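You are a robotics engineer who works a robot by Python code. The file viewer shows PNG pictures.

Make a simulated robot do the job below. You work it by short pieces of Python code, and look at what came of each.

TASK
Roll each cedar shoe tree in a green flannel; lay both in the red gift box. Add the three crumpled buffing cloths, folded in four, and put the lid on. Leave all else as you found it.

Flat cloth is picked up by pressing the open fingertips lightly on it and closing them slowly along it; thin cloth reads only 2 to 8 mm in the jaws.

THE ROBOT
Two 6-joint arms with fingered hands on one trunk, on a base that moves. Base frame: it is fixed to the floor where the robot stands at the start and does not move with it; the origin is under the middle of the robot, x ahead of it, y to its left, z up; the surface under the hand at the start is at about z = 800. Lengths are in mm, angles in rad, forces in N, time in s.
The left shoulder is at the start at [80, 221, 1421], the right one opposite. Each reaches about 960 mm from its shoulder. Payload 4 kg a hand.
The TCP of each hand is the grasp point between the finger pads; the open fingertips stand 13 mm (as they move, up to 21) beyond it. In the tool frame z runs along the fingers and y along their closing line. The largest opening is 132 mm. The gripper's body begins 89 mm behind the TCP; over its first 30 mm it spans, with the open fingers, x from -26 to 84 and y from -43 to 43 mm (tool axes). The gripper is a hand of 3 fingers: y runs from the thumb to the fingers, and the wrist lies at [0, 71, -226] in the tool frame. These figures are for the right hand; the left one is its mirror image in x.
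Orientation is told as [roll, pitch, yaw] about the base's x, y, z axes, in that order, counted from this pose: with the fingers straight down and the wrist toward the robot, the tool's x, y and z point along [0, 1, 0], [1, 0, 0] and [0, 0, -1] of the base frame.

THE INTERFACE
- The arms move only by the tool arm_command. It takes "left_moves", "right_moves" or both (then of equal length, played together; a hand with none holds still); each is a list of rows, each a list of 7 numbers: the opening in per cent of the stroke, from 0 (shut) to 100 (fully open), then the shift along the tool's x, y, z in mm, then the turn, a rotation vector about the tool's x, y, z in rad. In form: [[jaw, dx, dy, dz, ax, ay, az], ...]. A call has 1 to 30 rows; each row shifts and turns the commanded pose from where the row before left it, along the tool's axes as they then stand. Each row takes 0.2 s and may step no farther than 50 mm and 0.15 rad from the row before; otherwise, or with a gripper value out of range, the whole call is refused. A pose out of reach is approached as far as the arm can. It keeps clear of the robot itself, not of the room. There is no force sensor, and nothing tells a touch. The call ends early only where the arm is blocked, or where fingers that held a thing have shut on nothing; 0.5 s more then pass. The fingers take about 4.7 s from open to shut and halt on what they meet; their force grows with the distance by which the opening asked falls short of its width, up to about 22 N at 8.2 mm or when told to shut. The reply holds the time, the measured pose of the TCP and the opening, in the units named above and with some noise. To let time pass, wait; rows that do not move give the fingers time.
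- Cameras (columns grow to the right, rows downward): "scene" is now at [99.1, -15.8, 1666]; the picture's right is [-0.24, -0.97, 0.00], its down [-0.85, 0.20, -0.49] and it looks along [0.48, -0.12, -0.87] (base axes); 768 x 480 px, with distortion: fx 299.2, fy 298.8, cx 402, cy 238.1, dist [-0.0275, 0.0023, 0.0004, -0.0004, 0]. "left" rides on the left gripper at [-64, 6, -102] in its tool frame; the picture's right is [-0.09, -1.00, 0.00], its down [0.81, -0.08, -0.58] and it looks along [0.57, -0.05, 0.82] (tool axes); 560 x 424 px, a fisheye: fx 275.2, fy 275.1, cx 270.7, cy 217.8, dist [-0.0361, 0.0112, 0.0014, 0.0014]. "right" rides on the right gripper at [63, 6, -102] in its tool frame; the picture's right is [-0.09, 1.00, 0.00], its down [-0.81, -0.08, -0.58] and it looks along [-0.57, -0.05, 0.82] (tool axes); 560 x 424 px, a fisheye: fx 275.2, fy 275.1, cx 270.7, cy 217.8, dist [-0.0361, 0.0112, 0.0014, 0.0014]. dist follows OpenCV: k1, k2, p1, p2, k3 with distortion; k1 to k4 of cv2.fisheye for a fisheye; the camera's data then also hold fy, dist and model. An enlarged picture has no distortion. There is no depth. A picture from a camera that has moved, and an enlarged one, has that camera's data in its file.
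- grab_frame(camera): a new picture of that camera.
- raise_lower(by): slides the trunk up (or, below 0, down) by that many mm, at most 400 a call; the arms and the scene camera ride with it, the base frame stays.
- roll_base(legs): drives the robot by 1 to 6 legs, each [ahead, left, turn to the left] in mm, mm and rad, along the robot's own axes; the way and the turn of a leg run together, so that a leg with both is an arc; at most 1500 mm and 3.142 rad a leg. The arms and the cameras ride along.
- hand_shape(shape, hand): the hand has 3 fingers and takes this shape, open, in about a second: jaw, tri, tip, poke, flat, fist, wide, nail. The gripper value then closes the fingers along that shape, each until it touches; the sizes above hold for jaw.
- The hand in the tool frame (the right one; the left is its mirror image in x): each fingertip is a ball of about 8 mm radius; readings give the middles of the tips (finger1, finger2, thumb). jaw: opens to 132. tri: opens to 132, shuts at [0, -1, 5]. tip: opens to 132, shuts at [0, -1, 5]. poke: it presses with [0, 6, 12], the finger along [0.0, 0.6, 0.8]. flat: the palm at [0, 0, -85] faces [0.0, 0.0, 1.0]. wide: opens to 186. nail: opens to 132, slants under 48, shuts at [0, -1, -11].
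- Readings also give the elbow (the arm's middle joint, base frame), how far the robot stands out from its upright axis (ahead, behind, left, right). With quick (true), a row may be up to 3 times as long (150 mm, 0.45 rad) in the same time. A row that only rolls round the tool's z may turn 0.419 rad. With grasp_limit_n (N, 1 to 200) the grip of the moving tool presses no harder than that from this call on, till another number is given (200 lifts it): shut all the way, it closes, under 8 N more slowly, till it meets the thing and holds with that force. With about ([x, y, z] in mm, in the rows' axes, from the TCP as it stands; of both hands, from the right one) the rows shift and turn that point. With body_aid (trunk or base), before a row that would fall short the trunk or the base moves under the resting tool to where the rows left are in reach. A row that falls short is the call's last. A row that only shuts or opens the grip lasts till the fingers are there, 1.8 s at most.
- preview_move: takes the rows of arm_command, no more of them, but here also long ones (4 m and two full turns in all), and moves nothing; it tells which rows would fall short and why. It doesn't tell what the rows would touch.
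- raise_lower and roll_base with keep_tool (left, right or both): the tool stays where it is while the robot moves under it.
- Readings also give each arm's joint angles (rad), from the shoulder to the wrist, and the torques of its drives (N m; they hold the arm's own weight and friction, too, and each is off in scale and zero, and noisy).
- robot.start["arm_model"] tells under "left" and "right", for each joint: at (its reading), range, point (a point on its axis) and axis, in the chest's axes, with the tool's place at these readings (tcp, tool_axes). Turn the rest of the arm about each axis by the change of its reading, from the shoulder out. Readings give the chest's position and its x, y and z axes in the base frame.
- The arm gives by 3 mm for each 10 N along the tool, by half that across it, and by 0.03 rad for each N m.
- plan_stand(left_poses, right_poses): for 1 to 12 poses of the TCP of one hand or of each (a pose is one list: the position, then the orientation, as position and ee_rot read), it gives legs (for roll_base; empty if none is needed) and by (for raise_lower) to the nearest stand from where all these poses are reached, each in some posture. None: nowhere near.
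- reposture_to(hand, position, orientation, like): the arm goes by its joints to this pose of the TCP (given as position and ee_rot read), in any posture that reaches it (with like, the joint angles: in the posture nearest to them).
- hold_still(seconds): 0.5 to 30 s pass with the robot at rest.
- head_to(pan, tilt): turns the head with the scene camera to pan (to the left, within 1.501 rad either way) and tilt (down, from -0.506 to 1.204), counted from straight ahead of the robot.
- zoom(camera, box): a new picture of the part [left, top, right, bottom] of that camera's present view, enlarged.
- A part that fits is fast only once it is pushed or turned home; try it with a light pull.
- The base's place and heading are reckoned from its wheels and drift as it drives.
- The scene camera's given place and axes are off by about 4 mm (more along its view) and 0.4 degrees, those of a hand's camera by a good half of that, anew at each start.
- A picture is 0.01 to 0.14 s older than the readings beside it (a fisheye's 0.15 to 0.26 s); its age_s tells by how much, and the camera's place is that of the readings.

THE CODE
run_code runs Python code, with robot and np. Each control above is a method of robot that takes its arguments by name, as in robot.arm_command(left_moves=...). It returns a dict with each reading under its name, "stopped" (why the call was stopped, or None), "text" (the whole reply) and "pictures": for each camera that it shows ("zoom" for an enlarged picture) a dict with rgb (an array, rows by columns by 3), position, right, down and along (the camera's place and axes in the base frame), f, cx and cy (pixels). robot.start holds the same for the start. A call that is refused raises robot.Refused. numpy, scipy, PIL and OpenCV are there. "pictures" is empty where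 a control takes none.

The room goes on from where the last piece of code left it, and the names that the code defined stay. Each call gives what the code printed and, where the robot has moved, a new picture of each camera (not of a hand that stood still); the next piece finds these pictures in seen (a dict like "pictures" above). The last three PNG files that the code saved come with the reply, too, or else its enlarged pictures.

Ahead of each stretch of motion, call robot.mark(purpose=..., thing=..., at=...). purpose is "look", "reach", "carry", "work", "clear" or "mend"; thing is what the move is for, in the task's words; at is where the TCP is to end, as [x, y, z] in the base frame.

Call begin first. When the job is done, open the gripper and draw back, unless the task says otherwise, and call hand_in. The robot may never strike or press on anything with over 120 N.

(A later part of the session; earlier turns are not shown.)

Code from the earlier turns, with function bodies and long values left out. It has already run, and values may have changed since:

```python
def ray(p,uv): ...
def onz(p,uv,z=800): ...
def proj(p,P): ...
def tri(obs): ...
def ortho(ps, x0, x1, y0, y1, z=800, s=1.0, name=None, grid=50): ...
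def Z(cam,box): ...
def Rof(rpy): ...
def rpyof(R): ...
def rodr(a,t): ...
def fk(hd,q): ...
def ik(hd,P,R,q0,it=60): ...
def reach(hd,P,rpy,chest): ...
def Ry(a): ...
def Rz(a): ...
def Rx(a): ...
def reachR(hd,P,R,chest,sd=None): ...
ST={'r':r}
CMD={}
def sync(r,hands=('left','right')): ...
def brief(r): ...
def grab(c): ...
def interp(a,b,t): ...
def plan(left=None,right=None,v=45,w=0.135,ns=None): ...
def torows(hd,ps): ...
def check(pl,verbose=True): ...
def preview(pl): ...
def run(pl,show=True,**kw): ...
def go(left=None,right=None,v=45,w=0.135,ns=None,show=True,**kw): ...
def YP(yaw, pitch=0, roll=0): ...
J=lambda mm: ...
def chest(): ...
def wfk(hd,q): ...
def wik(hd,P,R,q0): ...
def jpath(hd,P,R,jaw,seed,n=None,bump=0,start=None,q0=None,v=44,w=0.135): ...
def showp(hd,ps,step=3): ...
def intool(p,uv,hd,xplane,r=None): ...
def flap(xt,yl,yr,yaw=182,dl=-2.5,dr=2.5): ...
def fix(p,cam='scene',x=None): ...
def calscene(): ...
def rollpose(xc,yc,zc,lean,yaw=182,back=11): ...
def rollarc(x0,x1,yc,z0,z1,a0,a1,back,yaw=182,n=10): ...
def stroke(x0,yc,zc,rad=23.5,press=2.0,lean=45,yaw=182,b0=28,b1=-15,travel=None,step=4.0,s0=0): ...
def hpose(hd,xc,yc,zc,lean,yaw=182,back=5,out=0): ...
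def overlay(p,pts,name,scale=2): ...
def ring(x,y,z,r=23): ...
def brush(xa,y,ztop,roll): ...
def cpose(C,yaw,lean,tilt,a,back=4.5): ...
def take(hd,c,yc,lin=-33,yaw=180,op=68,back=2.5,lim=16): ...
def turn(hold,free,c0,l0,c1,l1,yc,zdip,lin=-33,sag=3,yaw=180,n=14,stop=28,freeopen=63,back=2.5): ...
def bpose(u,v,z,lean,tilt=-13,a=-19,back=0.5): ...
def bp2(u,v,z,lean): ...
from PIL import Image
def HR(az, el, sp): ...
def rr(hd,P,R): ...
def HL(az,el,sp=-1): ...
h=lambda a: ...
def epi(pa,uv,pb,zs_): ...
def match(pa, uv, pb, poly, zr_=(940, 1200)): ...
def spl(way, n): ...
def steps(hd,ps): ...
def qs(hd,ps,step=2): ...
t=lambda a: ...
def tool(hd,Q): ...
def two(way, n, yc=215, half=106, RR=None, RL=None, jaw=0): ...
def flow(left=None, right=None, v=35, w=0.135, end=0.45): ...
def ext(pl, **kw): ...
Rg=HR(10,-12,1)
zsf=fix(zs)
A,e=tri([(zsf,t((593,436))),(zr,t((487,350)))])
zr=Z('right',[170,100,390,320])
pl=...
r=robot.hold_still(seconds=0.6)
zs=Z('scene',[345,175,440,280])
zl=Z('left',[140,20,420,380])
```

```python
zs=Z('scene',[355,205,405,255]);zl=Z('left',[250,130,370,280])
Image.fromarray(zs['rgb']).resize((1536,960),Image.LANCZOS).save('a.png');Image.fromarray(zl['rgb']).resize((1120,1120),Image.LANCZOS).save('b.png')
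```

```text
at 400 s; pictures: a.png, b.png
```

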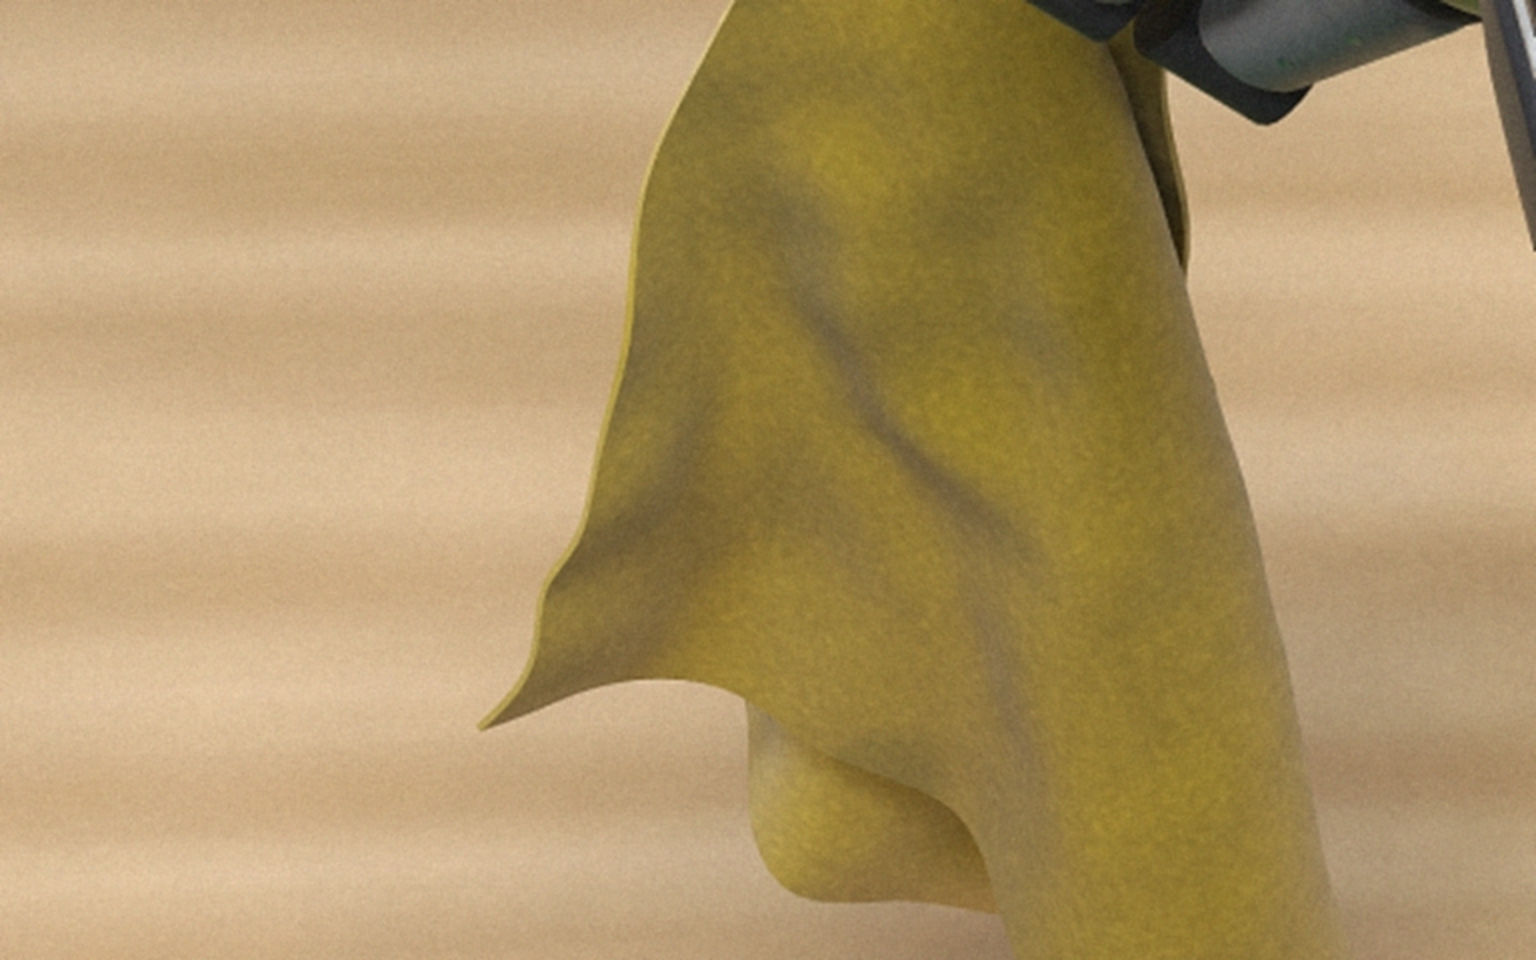

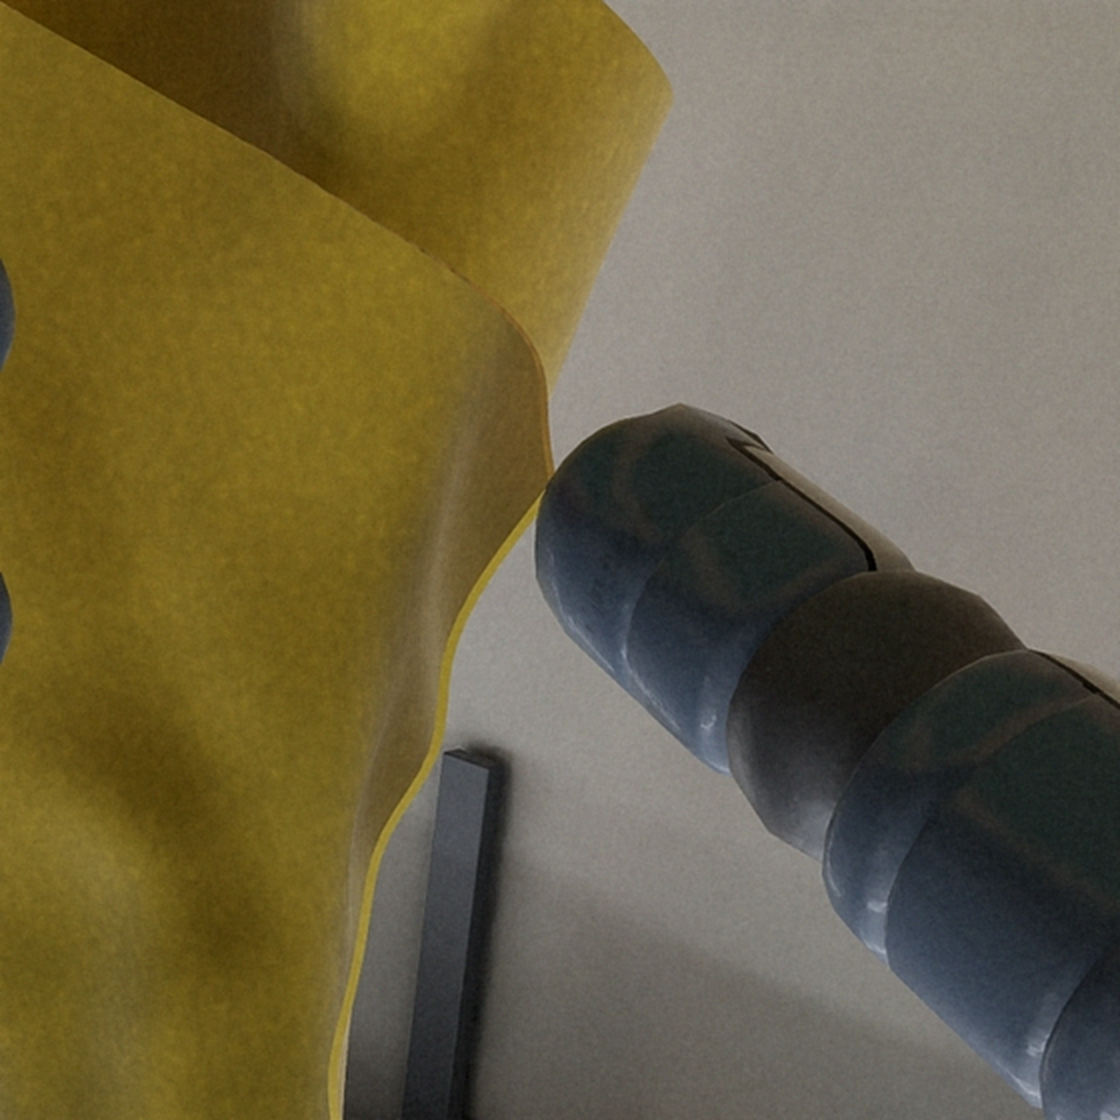

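```python
zsf=fix(zs)
N,e=tri([(zsf,h((480,728))),(zl,h((553,485)))]);print('N',N,e)
eu=np.array([(553,485),(520,530),(478,590),(448,650),(440,720),(425,775),(385,835),(368,900),(355,990),(335,1070)])/2
el_=np.array([(553,485),(548,440),(542,370),(515,322),(470,285),(400,237),(300,175),(150,85),(0,0)])/2
for s in ((520,685),(540,620),(580,540),(605,430),(630,300)): print('up',match(zsf,h(s),zl,eu,(900,1180)))
for s in ((560,700),(640,680),(720,688),(800,735),(900,785)): print('low',match(zsf,h(s),zl,el_,(880,1100)))
```

```text
N [441.29 304.01 978.25] [0.6, 0.6]
up (array([439.9 , 296.44, 990.46]), np.float64(5.3))
up (array([ 442.6 ,  292.54, 1002.85]), np.float64(0.6))
up (array([ 450.11,  286.33, 1012.  ]), np.float64(0.3))
up (array([ 447.52,  280.29, 1041.08]), np.float64(0.8))
up (array([ 454.19,  275.49, 1061.54]), np.float64(8.5))
low (array([452.96, 293.16, 968.  ]), np.float64(0.3))
low (array([460.06, 281.78, 962.92]), np.float64(0.5))
low (array([461.68, 269.97, 958.27]), np.float64(0.9))
low (array([457.14, 257.98, 951.92]), np.float64(0.2))
low (array([452.24, 242.85, 945.15]), np.float64(1.6))
at 400 s; pictures: none, as the robot has not moved
```

```python
sync(ST['r'],['left'])
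Gp=np.array([454,284.5,985.5]);Rg=HR(-55,-25,-1);d=Rg[:,2];G=Gp-4*d;pre=G-50*d
pl=flow(left=[(pre,Rg,J(28))],v=25);ext(pl,left=[(pre+(G-pre)*s,None,None) for s in (0.25,0.5,0.75,0.92,1)])
assert check(pl)
robot.mark(purpose='reach',thing='yellow buffing cloth',at=G.tolist())
run(pl)
zs=Z('scene',[340,200,410,270]);zl=Z('left',[160,80,400,320])
Image.fromarray(zs['rgb']).resize((1152,720),Image.LANCZOS).save('a.png');Image.fromarray(zl['rgb']).resize((840,840),Image.LANCZOS).save('b.png')
```

```text
left 9 rows; least margin 0.52 (0, 3) max dq 0.09 end q [-0.04 -0.08  0.    1.88  0.28 -0.57 -2.15] highest joint near shelf 0
t=402.1 stopped=None base=[-148.1, 210.1, -0.013] chest=[-149.4, 212.3, 1420.9]
 left: p=[451.6, 287.3, 988.0] rot=[1.134, 0.0, -2.529] w=29.6 q=[-0.044, -0.093, 0.0, 1.892, 0.276, -0.576, -2.147]
    err=[-0.32 -0.17  0.81] tips=[[-11.8, 21.7, 5.4], [12.3, 21.7, 5.2], [-0.7, -23.0, 3.5]] tq=[-0.09, 6.99, 1.04, 9.28, 0.16, 1.21, 0.2]
 right: p=[449.9, 208.0, 1168.8] rot=[-0.665, 0.347, 2.704] w=0.0 q=[-0.405, 0.264, 0.0, 2.206, -0.298, -1.281, -2.278]
    err=[-0.1  0.   0.8] tips=[[12.4, 2.0, 5.2], [-11.5, 5.4, 6.4], [-0.6, -5.3, 5.2]] tq=[-0.06, 15.27, -2.52, 5.57, -0.11, 0.91, -0.07]
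at 402 s; pictures: scene, left, a.png, b.png
```

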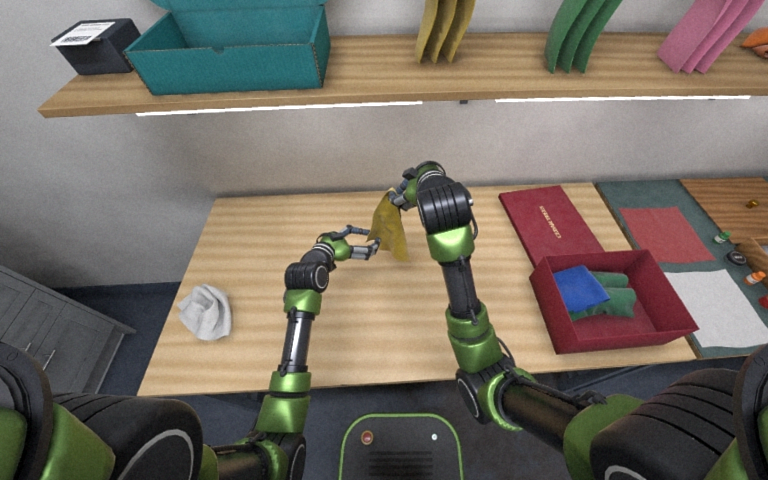

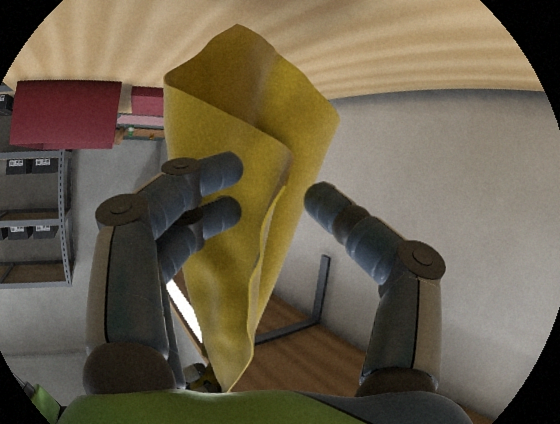

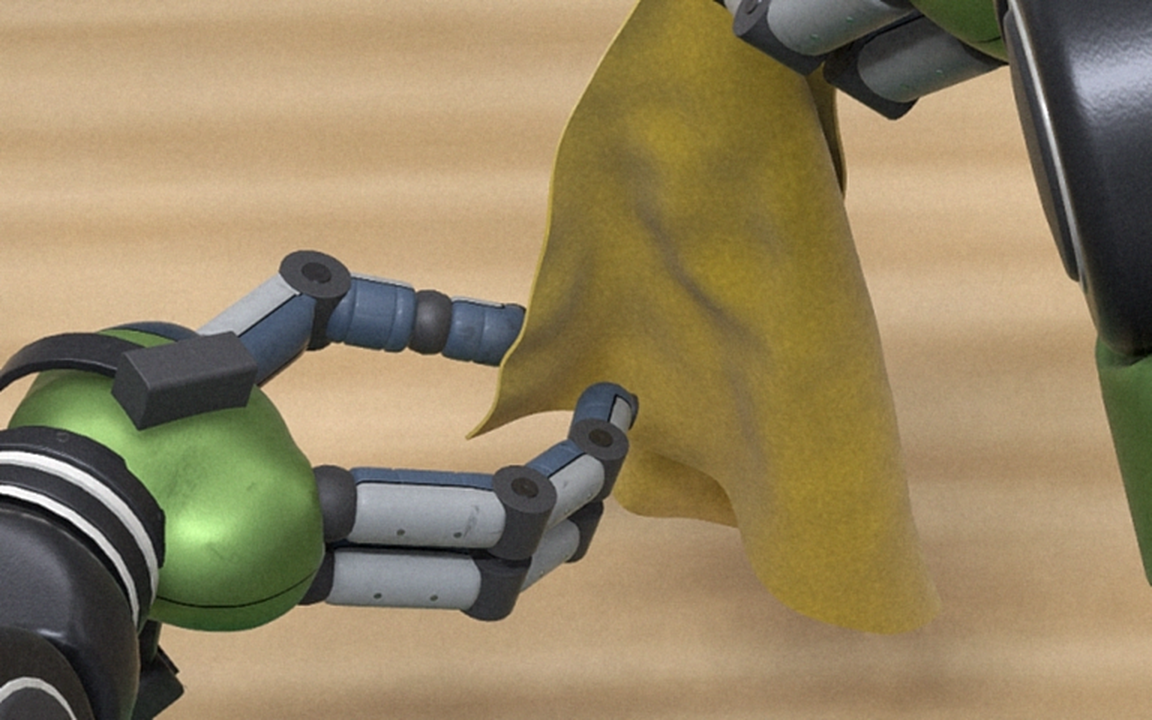

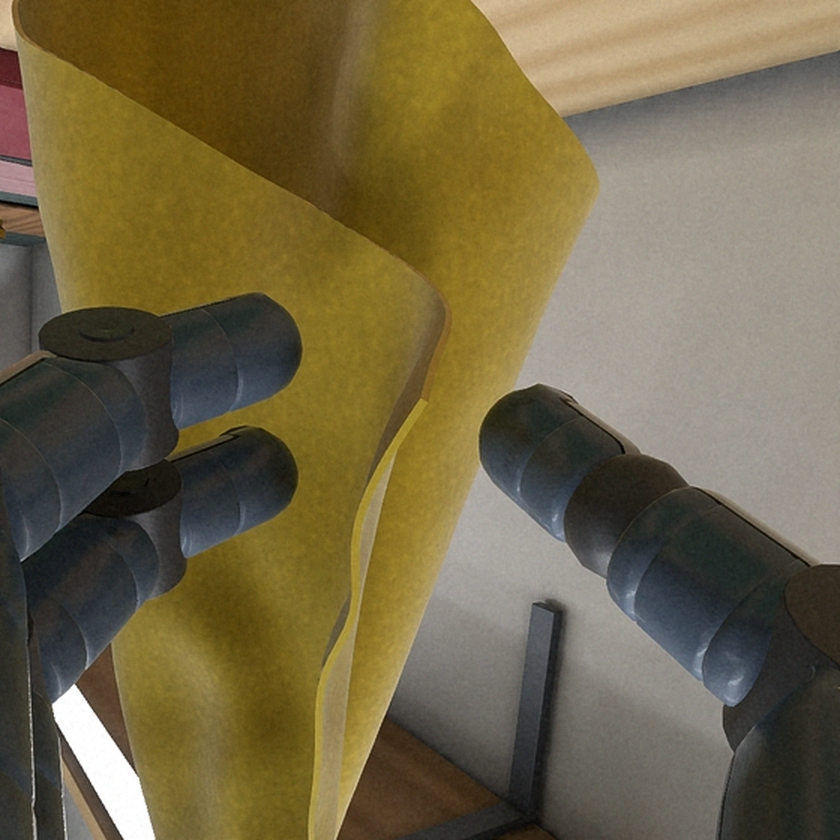

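```python
zsf=fix(zs);A,e=tri([(zsf,t((467,437))),(zl,t((427,401)))]);A=tool('left',A);print(A,e)
dv=np.array([np.clip(A[0]+18,-4,4),0,np.clip(A[2]+13,-4,6)]);print(dv)
go(left=[(CMD['left'][0]+Rg@dv,None,J(22)),(None,None,J(17)),(None,None,J(12)),(None,None,0)],grasp_limit_n=16)
zl=Z('left',[160,80,400,320]);Image.fromarray(zl['rgb']).resize((840,840),Image.LANCZOS).save('b.png')
```

```text
[-16.9  -3.1 -14.4] [0.4, 0.4]
[ 1.1  0.  -1.4]
t=404.8 stopped=None base=[-148.1, 210.1, -0.013] chest=[-149.5, 212.4, 1420.9]
 left: p=[451.7, 287.6, 989.3] rot=[1.134, 0.0, -2.529] w=0.0 q=[-0.044, -0.093, 0.0, 1.895, 0.274, -0.579, -2.147]
    err=[ 0.24 -0.53  0.52] tips=[[-11.8, 5.6, 6.4], [12.0, 5.4, 7.1], [-0.1, -7.2, 4.5]] tq=[0.16, 6.54, 1.0, 9.56, 0.2, 1.12, 0.14]
 right: p=[449.9, 208.1, 1168.7] rot=[-0.665, 0.347, 2.704] w=0.0 q=[-0.405, 0.264, 0.0, 2.206, -0.298, -1.281, -2.278]
    err=[-0.1  0.1  0.7] tips=[[12.4, 2.0, 5.2], [-11.5, 5.4, 6.4], [-0.6, -5.3, 5.2]] tq=[0.03, 15.68, -2.31, 5.32, -0.17, 0.89, -0.1]
at 405 s; pictures: scene, left, b.png
```

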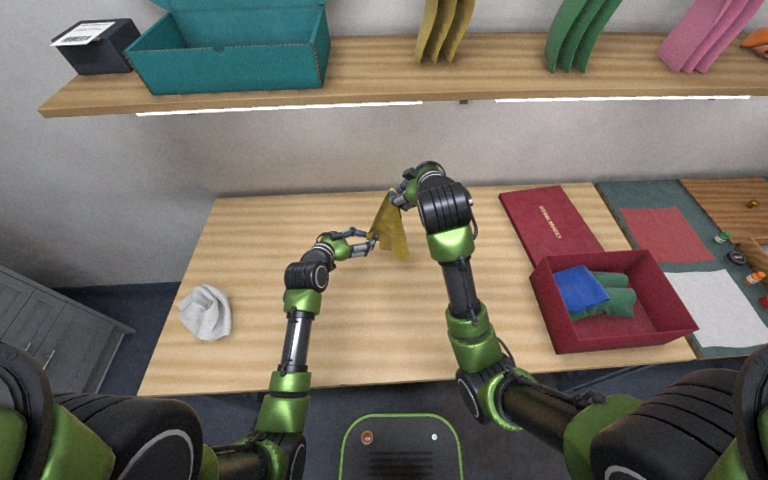

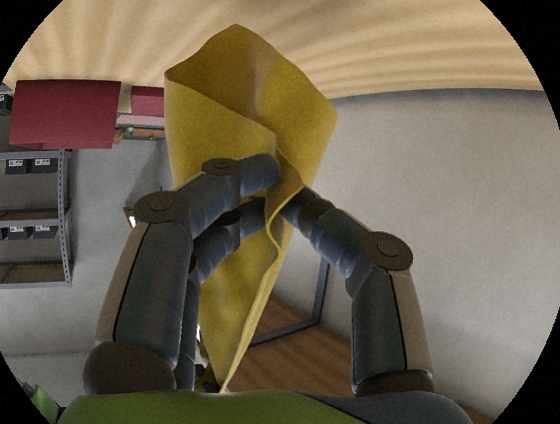

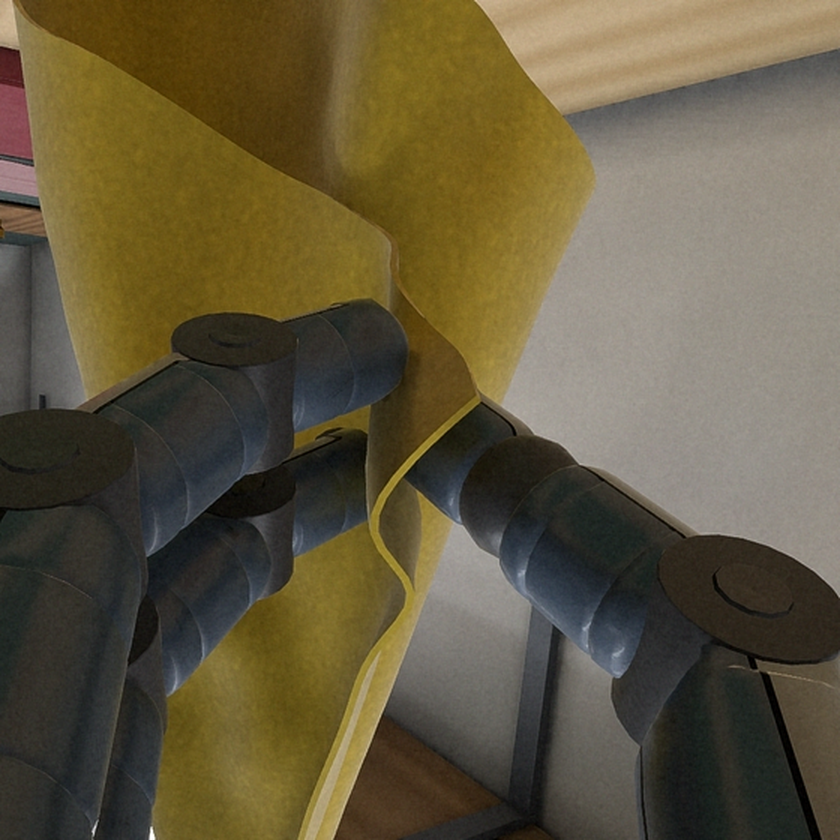

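```python
RR=YP(168,12,-12);RL=YP(190,12,10)
pl=flow(right=[([400,158,1135],YP(161,16,-25),0),([330,116,1078],RR,0)],left=[([400,308,1042],YP(202,6,38),0),([330,314,1078],RL,0)],v=20)
print([round(np.linalg.norm(a[0]-b[0])) for a,b in zip(pl['right'],pl['left'])]);assert check(pl)
robot.mark(purpose='work',thing='yellow buffing cloth',at=[330,314,1078])
run(pl);r=robot.hold_still(seconds=0.5);ST['r']=r
zs=Z('scene',[320,200,480,340]);pl_=grab('left');pr=grab('right')
Image.fromarray(zs['rgb']).save('a.png')
```

```text
[190, 183, 178, 176, 177, 179, 183, 188, 194, 198]
left 10 rows; least margin 0.16 (9, 3) max dq 0.16 end q [-0.33  0.02  0.    2.41 -0.28 -1.54 -2.7 ] highest joint near shelf 0
right 10 rows; least margin 0.17 (9, 3) max dq 0.05 end q [-0.36  0.02  0.    2.4  -0.28 -1.53 -2.65] highest joint near shelf 0
t=407.6 stopped=None base=[-148.1, 210.1, -0.013] chest=[-149.8, 212.1, 1420.9]
 left: p=[329.9, 314.1, 1078.7] rot=[0.178, 0.208, -2.96] w=0.0 q=[-0.335, 0.017, 0.0, 2.419, -0.281, -1.546, -2.695]
    err=[-0.1  0.1  0.7] tips=[[-12.1, 2.6, 4.4], [12.0, 5.4, 7.1], [0.4, -5.4, 5.7]] tq=[0.42, 7.21, 1.04, 7.7, -0.14, 0.93, 0.01]
 right: p=[330.2, 115.9, 1078.3] rot=[-0.211, 0.206, 2.929] w=0.0 q=[-0.363, 0.023, 0.0, 2.405, -0.288, -1.534, -2.648]
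    err=[ 0.2 -0.1  0.3] tips=[[12.4, 2.0, 5.2], [-11.5, 5.4, 6.4], [-0.1, -4.2, 4.7]] tq=[-0.08, 10.52, -2.79, 5.67, -0.24, 0.59, -0.09]
at 408 s; pictures: scene, right, left, a.png
```

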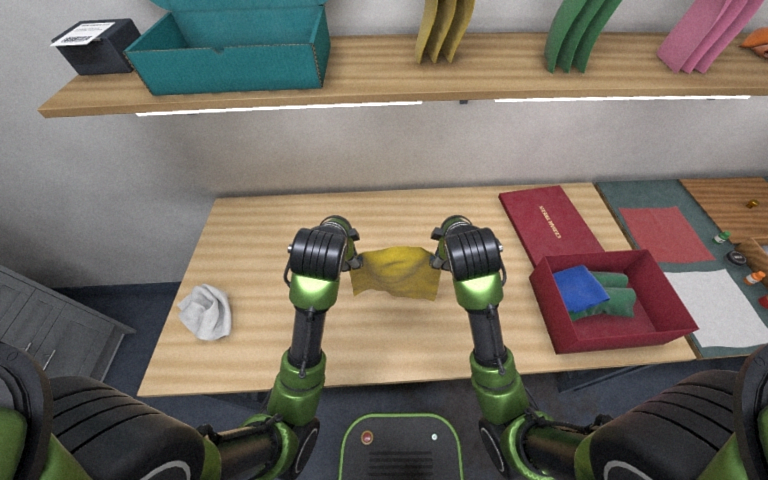

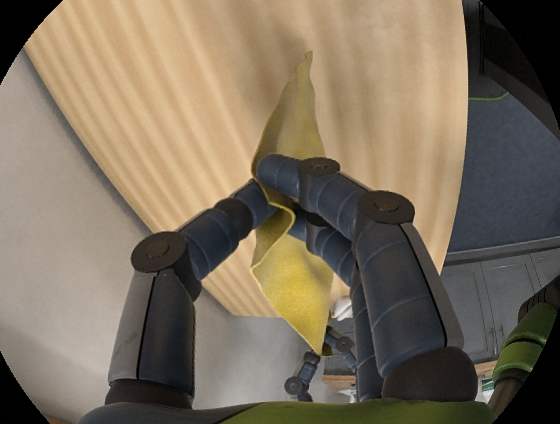

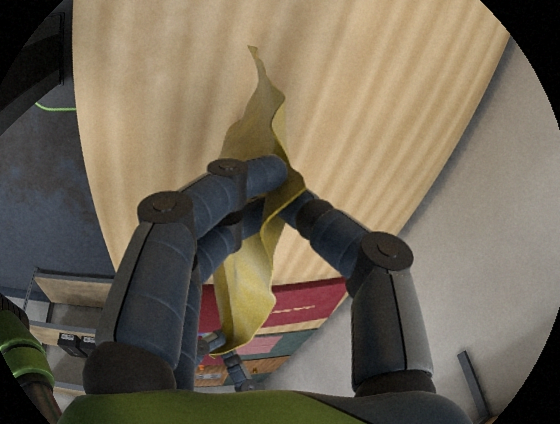

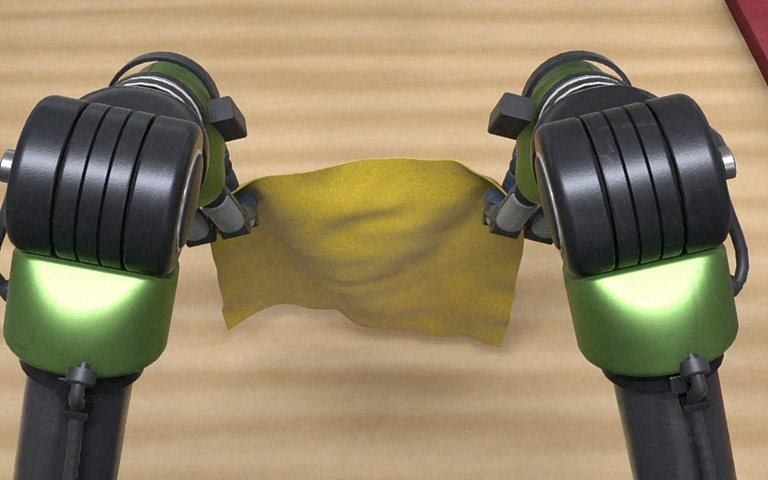

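```python
zsf=fix(zs)
print(tri([(zsf,(228,330)),(pl_,(249,46))]),tri([(zsf,(501,348)),(pr,(310,51))]))
top=[(234,192),(262,177),(320,168),(365,159),(410,158),(455,161),(490,180),(506,193)]
T=np.array([onz(zsf,s,1088) for s in top]);print(np.linalg.norm(np.diff(T,axis=0),axis=1).sum(),np.linalg.norm(T[0]-T[-1]))
pl=two([(333,1042),(378,1015),(433,972),(483,925)],16,half=104)
assert check(pl,False)
robot.mark(purpose='work',thing='yellow buffing cloth',at=[483,319,925])
run(pl)
zs=Z('scene',[330,215,470,335]);pl_=grab('left');pr=grab('right')
Image.fromarray(zs['rgb']).save('a.png')
```

```text
(array([341.43, 343.26, 838.6 ]), [0.7, 0.7]) (array([323.03, 103.97, 834.67]), [1.8, 1.8])
199.43527042609628 184.83137567804914
t=411.8 stopped=None base=[-148.1, 210.1, -0.013] chest=[-148.6, 211.9, 1420.9]
 left: p=[482.3, 318.1, 924.9] rot=[0.178, 0.206, -2.96] w=0.0 q=[-0.208, 0.176, 0.0, 1.712, -0.216, -0.99, -2.662]
    err=[-0.7 -0.9 -0.1] tips=[[-12.1, 2.6, 4.4], [12.0, 5.4, 7.1], [0.4, -5.4, 5.7]] tq=[0.08, 11.29, 1.03, 9.14, -0.32, 1.05, 0.06]
 right: p=[482.9, 110.7, 925.9] rot=[-0.213, 0.211, 2.929] w=0.0 q=[-0.234, 0.183, 0.0, 1.7, -0.227, -0.976, -2.613]
    err=[-0.1 -0.3  0.9] tips=[[12.4, 2.0, 5.2], [-11.5, 5.4, 6.4], [-0.1, -4.2, 4.7]] tq=[0.33, 14.88, -2.36, 7.44, -0.25, 0.68, -0.05]
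at 412 s; pictures: scene, right, left, a.png
```

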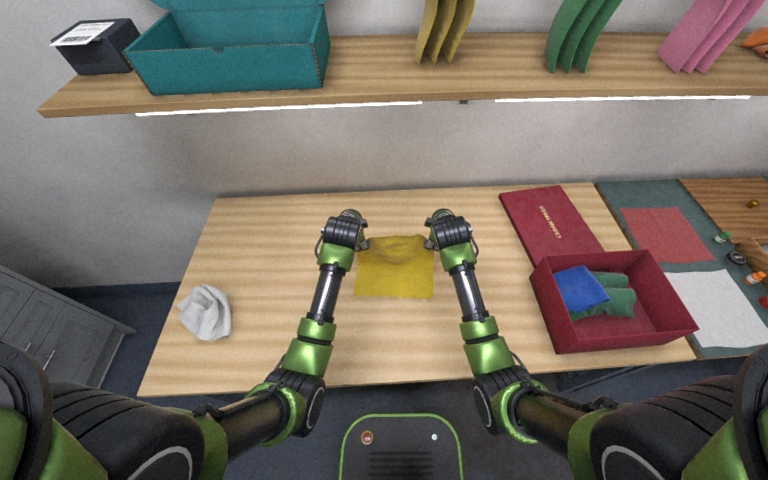

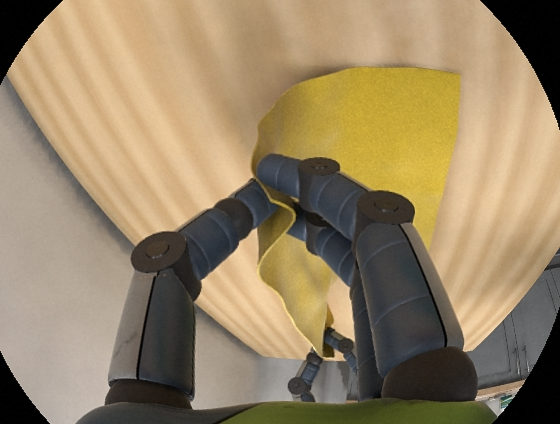

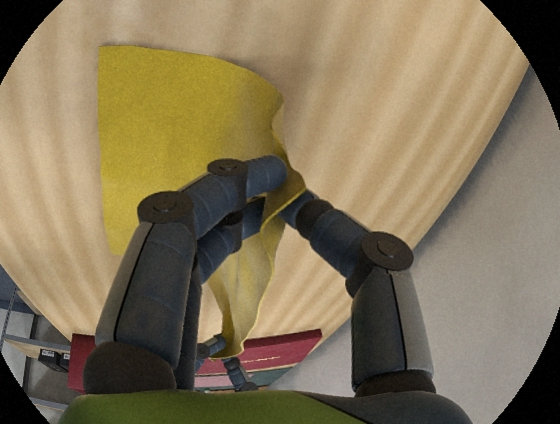

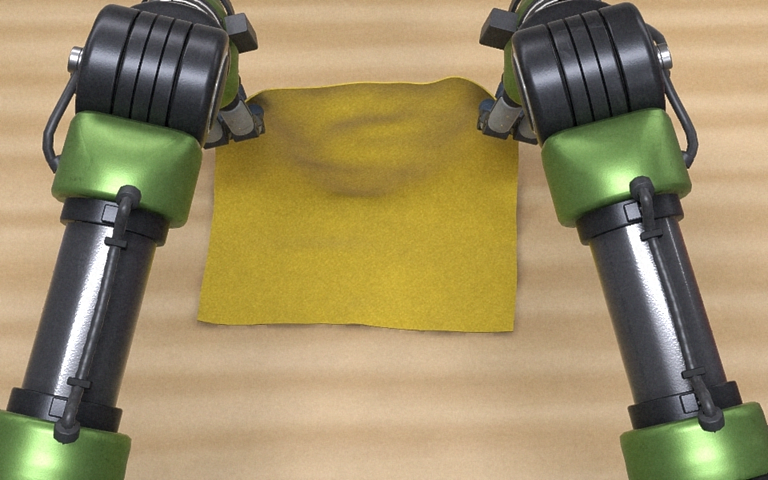

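```python
zsf=fix(zs)
cl=onz(pl_,(98,46),801);cr=onz(pr,(461,74),801);print(cl,cr,onz(zsf,(198,320),801),onz(zsf,(514,331),801),np.linalg.norm(cl-cr))
def foldback(cl,cr,inx=(24,24),half=104,thing=''):
    ey=(cl-cr)/np.linalg.norm(cl-cr);ex=np.array([ey[1],-ey[0],0]);m=(cl+cr)/2;yw=np.degrees(np.arctan2(ex[1],ex[0]))
    EL=m+half*ey+inx[0]*ex;ER=m-half*ey+inx[1]*ex;EL[2]=ER[2]=832
    W={}
    for hd,E,Y0,Y1,r0,r1 in (('left',EL,190,188+yw,10,8),('right',ER,168,172+yw,-12,-10)):
        S=CMD[hd][0];way=[]
        for f,z,pt in ((0.32,908,18),(0.67,872,25),(1,832,30)):
            P=S+(E-S)*f;P[2]=z;way.append((P,YP(Y0+(Y1-Y0)*f,pt,r0+(r1-r0)*f),0))
        W[hd]=spl([CMD[hd]]+way,14)
    assert check(W)
    robot.mark(purpose='work',thing=thing,at=EL.round().tolist());run(W);return ex,ey
ex,ey=foldback(cl,cr,thing='yellow buffing cloth')
zs=Z('scene',[330,225,470,335]);pl_=grab('left');pr=grab('right')
Image.fromarray(zs['rgb']).save('a.png')
```

```text
[360.78 353.89 801.  ] [348.12 104.12 801.  ] [363.42 353.13 801.  ] [349.9  102.83 801.  ] 250.0866245541857
left 14 rows; least margin 0.33 (0, 6) max dq 0.07 end q [-0.28 -0.23  0.    1.74 -0.72 -0.39 -2.24] highest joint near shelf 0
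right 14 rows; least margin 0.39 (0, 6) max dq 0.09 end q [-0.45 -0.21  0.    1.72 -1.   -0.55 -1.88] highest joint near shelf 0
t=415.2 stopped=None base=[-148.1, 210.1, -0.013] chest=[-150.7, 212.0, 1420.9]
 left: p=[383.2, 330.6, 832.3] rot=[0.141, 0.524, -3.054] w=0.0 q=[-0.288, -0.232, 0.0, 1.749, -0.724, -0.389, -2.234]
    err=[-0.49 -1.06  0.3 ] tips=[[-12.1, 2.6, 4.4], [12.0, 5.4, 7.1], [0.4, -5.4, 5.7]] tq=[-0.11, 3.86, 1.0, 9.55, -0.44, 0.94, 0.02]
 right: p=[373.3, 123.8, 832.7] rot=[-0.176, 0.525, 2.951] w=0.0 q=[-0.45, -0.209, 0.0, 1.726, -1.002, -0.555, -1.881]
    err=[ 0.14 -0.12  0.7 ] tips=[[12.4, 2.0, 5.2], [-11.5, 5.4, 6.4], [-0.1, -4.2, 4.7]] tq=[0.59, 7.61, -2.17, 6.75, -0.53, 0.51, -0.18]
at 415 s; pictures: scene, right, left, a.png
```

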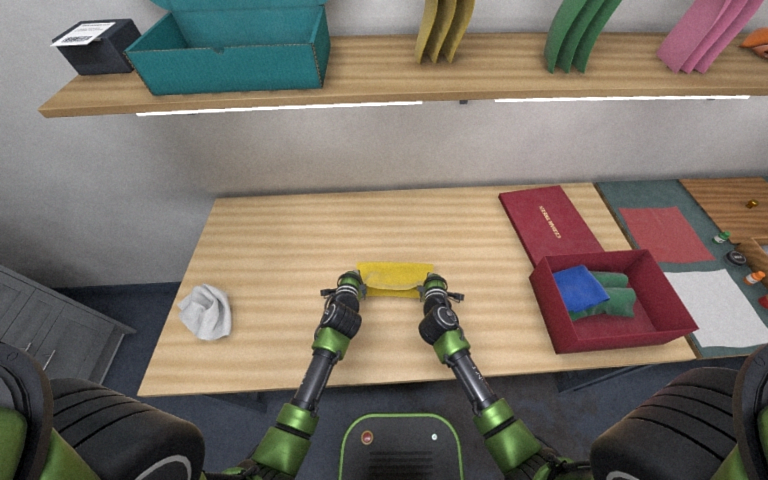

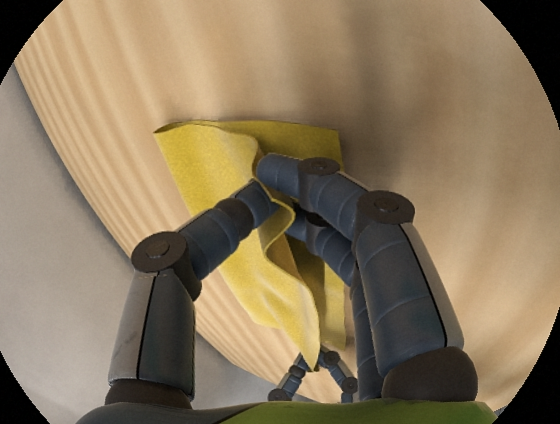

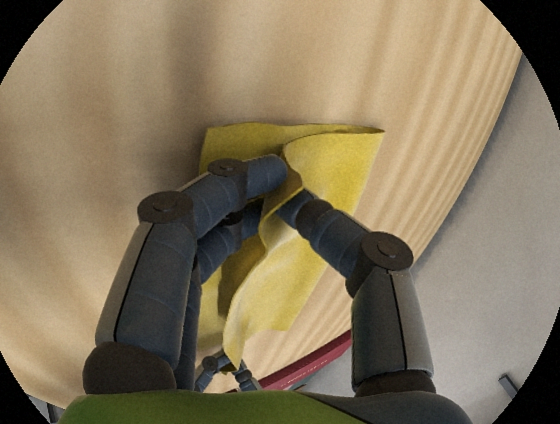

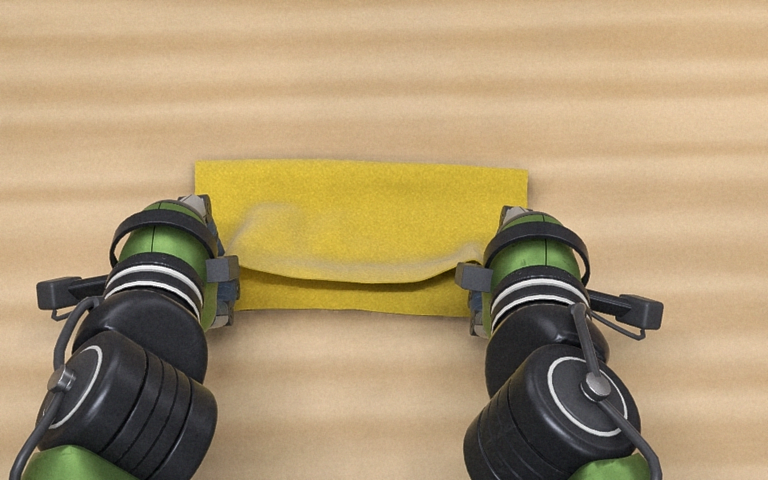

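```python
zsf=fix(zs)
fl=tri([(pl_,(385,131)),(zsf,(195,161))]);fr=tri([(pr,(153,132)),(zsf,(528,170))])
cl2=onz(pl_,(208,128),801);cr2=onz(pr,(339,130),801)
print(fl,fr,cl2,cr2,(fl[0]-cl2)@ex,(fr[0]-cr2)@ex)
```

```text
(array([481.66, 351.45, 807.77]), [0.7, 0.7]) (array([465.97,  92.82, 812.92]), [0.3, 0.3]) [363.03 353.96 801.  ] [348.62 103.26 801.  ] 118.60858963141342 117.72442423540379
at 415 s; pictures: none, as the robot has not moved
```

```python
def release2(thing):
    L0=CMD['left'][0];R0_=CMD['right'][0]
    robot.mark(purpose='clear',thing=thing,at=(L0+[-28,32,30]).round().tolist())
    go(right=[(None,None,J(14)),(R0_+[-11,-16,4],None,J(18)),(R0_+[-28,-32,30],None,J(24))],left=[(None,None,J(14)),(L0+[-11,16,4],None,J(18)),(L0+[-28,32,30],None,J(24))],ns=[1,2,2],show=False)
release2('yellow buffing cloth')
zs=Z('scene',[330,225,470,335]);pl_=grab('left');pr=grab('right')
Image.fromarray(zs['rgb']).resize((1152,720),Image.LANCZOS).save('a.png')
```

```text
at 417 s; pictures: scene, right, left, a.png
```

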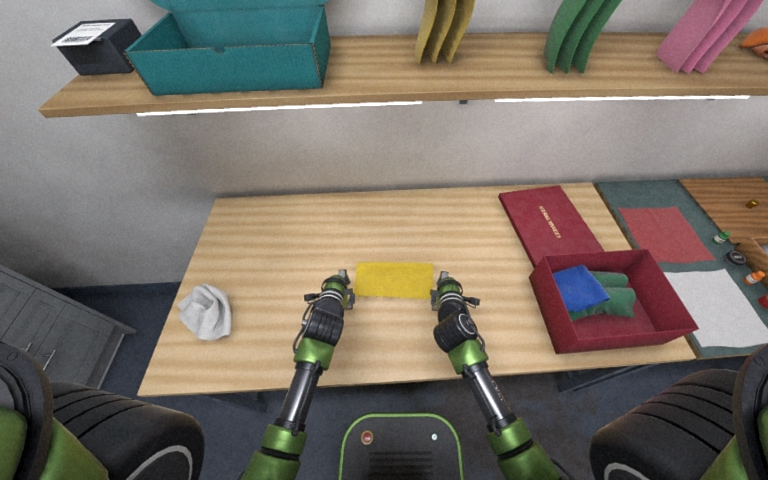

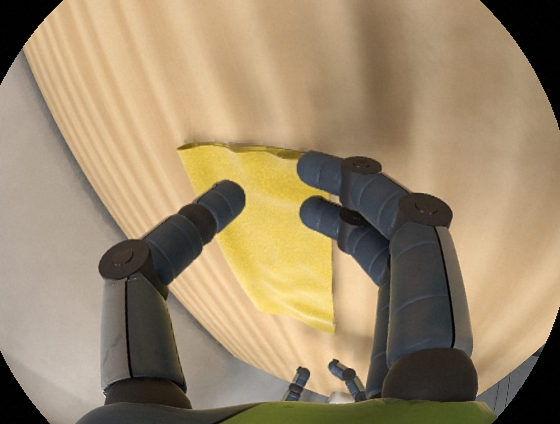

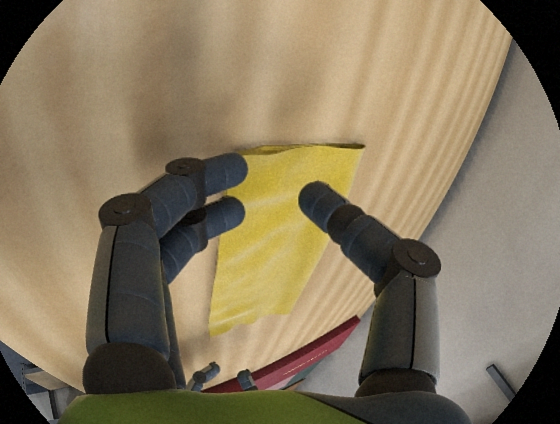

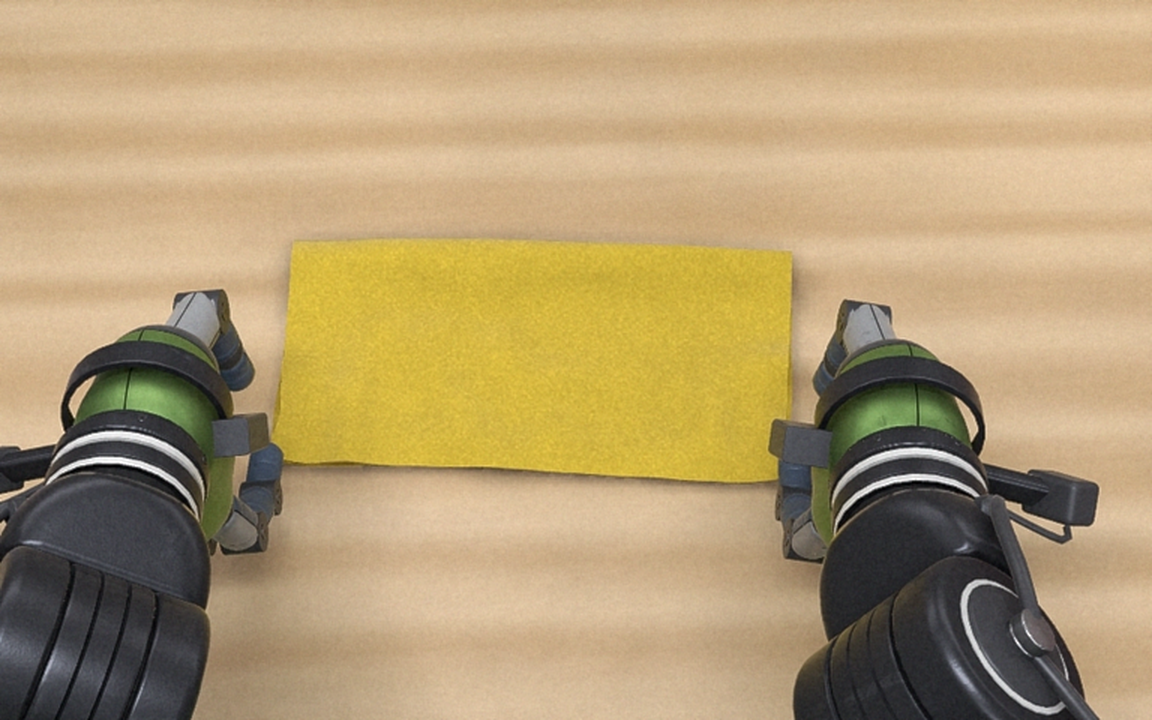

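```python
sync(ST['r'])
Rp=YP(86.5,-1.5,0);c=np.array([417,224.5])
pl=flow(right=[([378,148,890],YP(135,16,-5),J(48)),([414,216,868],YP(93,1,0),J(74)),([*c,828],Rp,J(74))],
        left=[([310,480,900],YP(208,20,8),J(35)),([265,640,915],YP(250,8,3),J(40)),([252,718,895],YP(272,2,0),J(40))])
ext(pl,right=[([*c,z],None,None) for z in (821,816,812)])
assert check(pl)
robot.mark(purpose='reach',thing='yellow buffing cloth',at=[417,224,812])
run(pl,False);r=ST['r'];print(r['right_position'],r['right_width'],r['right_fingertips'])
robot.mark(purpose='work',thing='yellow buffing cloth',at=[417,224,813])
go(right=[(None,None,J(w)) for w in (70,66,62,58)],show=False)
r=ST['r'];print(r['right_position'],r['right_width'],r['right_fingertips'])
pr=grab('right');pl_=grab('left');ortho([pr],300,520,80,380,z=803,s=3,name='b.png',grid=20)
```

```text
left 18 rows; least margin 0.4 (7, 3) max dq 0.09 end q [ 0.58  0.03  0.    1.85 -0.62 -1.48 -2.18] highest joint near shelf 0
right 18 rows; least margin 0.09 (11, 5) max dq 0.2 end q [-0.55  0.63  0.    0.76 -0.55 -1.77 -0.97] highest joint near shelf 0
[416.9, 225.7, 815.5] 73.7 [[12.0, 45.0, 5.1], [-11.8, 44.5, 5.1], [-0.6, -45.5, 4.3]]
[417.4, 224.6, 814.8] 45.2 [[12.1, 30.4, 5.4], [-11.9, 30.0, 4.3], [0.4, -27.4, 2.6]]
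at 425 s; pictures: scene, right, left, b.png
```

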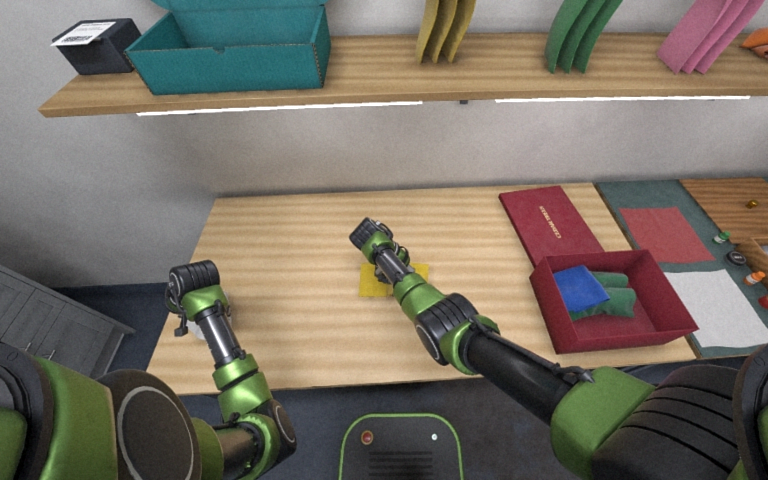

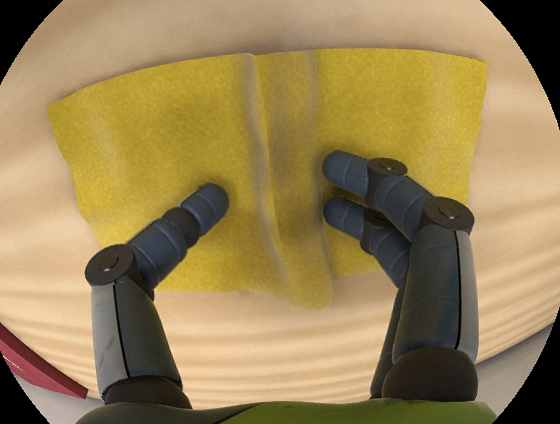

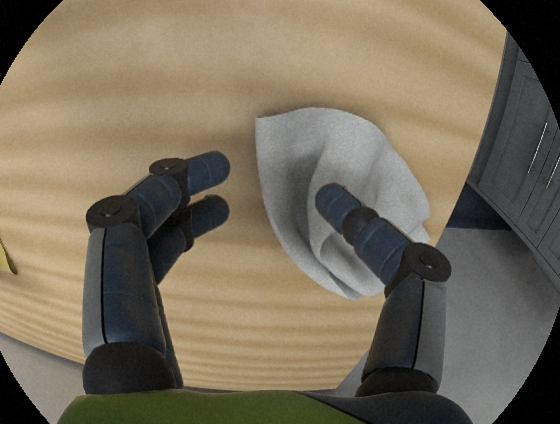

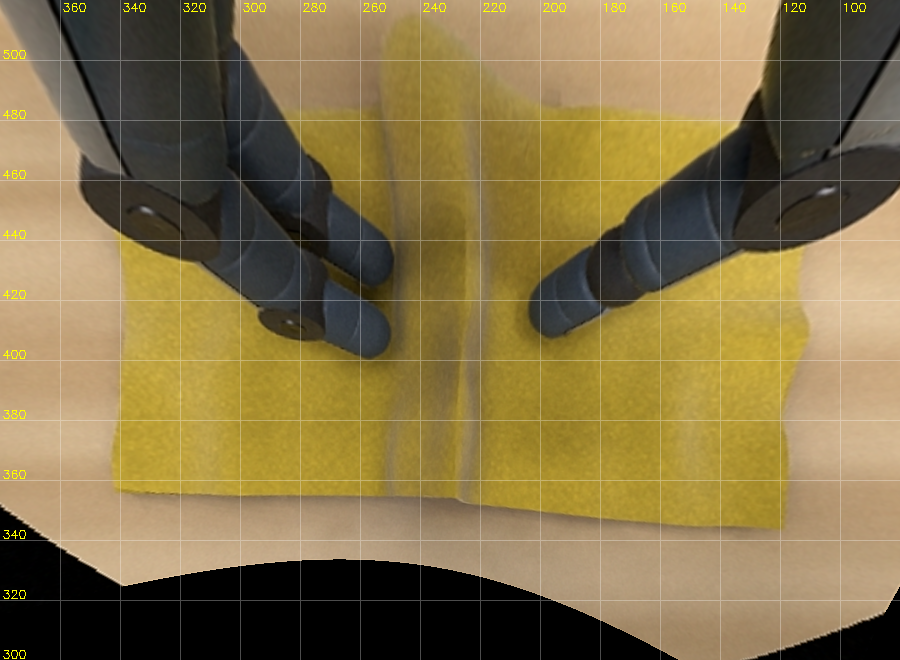

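```python
go(right=[([*c,813],None,J(44)),(None,None,J(38)),([*c,814],None,J(32)),(None,None,J(26)),([*c,816],None,J(20)),(None,None,J(14)),(None,None,0)],grasp_limit_n=16)
pr=grab('right');ortho([pr],300,520,80,380,z=803,s=3,name='b.png',grid=20)
```

```text
t=427.7 stopped=None base=[-148.1, 210.1, -0.013] chest=[-149.1, 213.6, 1420.9]
 left: p=[252.7, 718.0, 894.9] rot=[0.002, 0.031, -1.534] w=39.4 q=[0.579, 0.024, 0.0, 1.869, -0.613, -1.484, -2.18]
    err=[ 0.7  0.  -0.1] tips=[[-12.5, 27.7, 5.9], [12.4, 28.1, 5.5], [-0.9, -28.5, 4.1]] tq=[0.13, 7.83, 0.92, 8.89, -0.58, 0.66, 0.01]
 right: p=[416.4, 225.1, 815.4] rot=[0.003, -0.024, 1.51] w=9.4 q=[-0.553, 0.604, 0.0, 0.813, -0.553, -1.803, -0.99]
    err=[-0.6  0.6 -0.6] tips=[[11.5, 8.1, 3.1], [-12.3, 8.2, 3.4], [-0.2, -5.8, 0.3]] tq=[0.02, 21.38, -2.51, 5.82, -0.39, -0.29, -0.22]
at 428 s; pictures: scene, right, b.png
```

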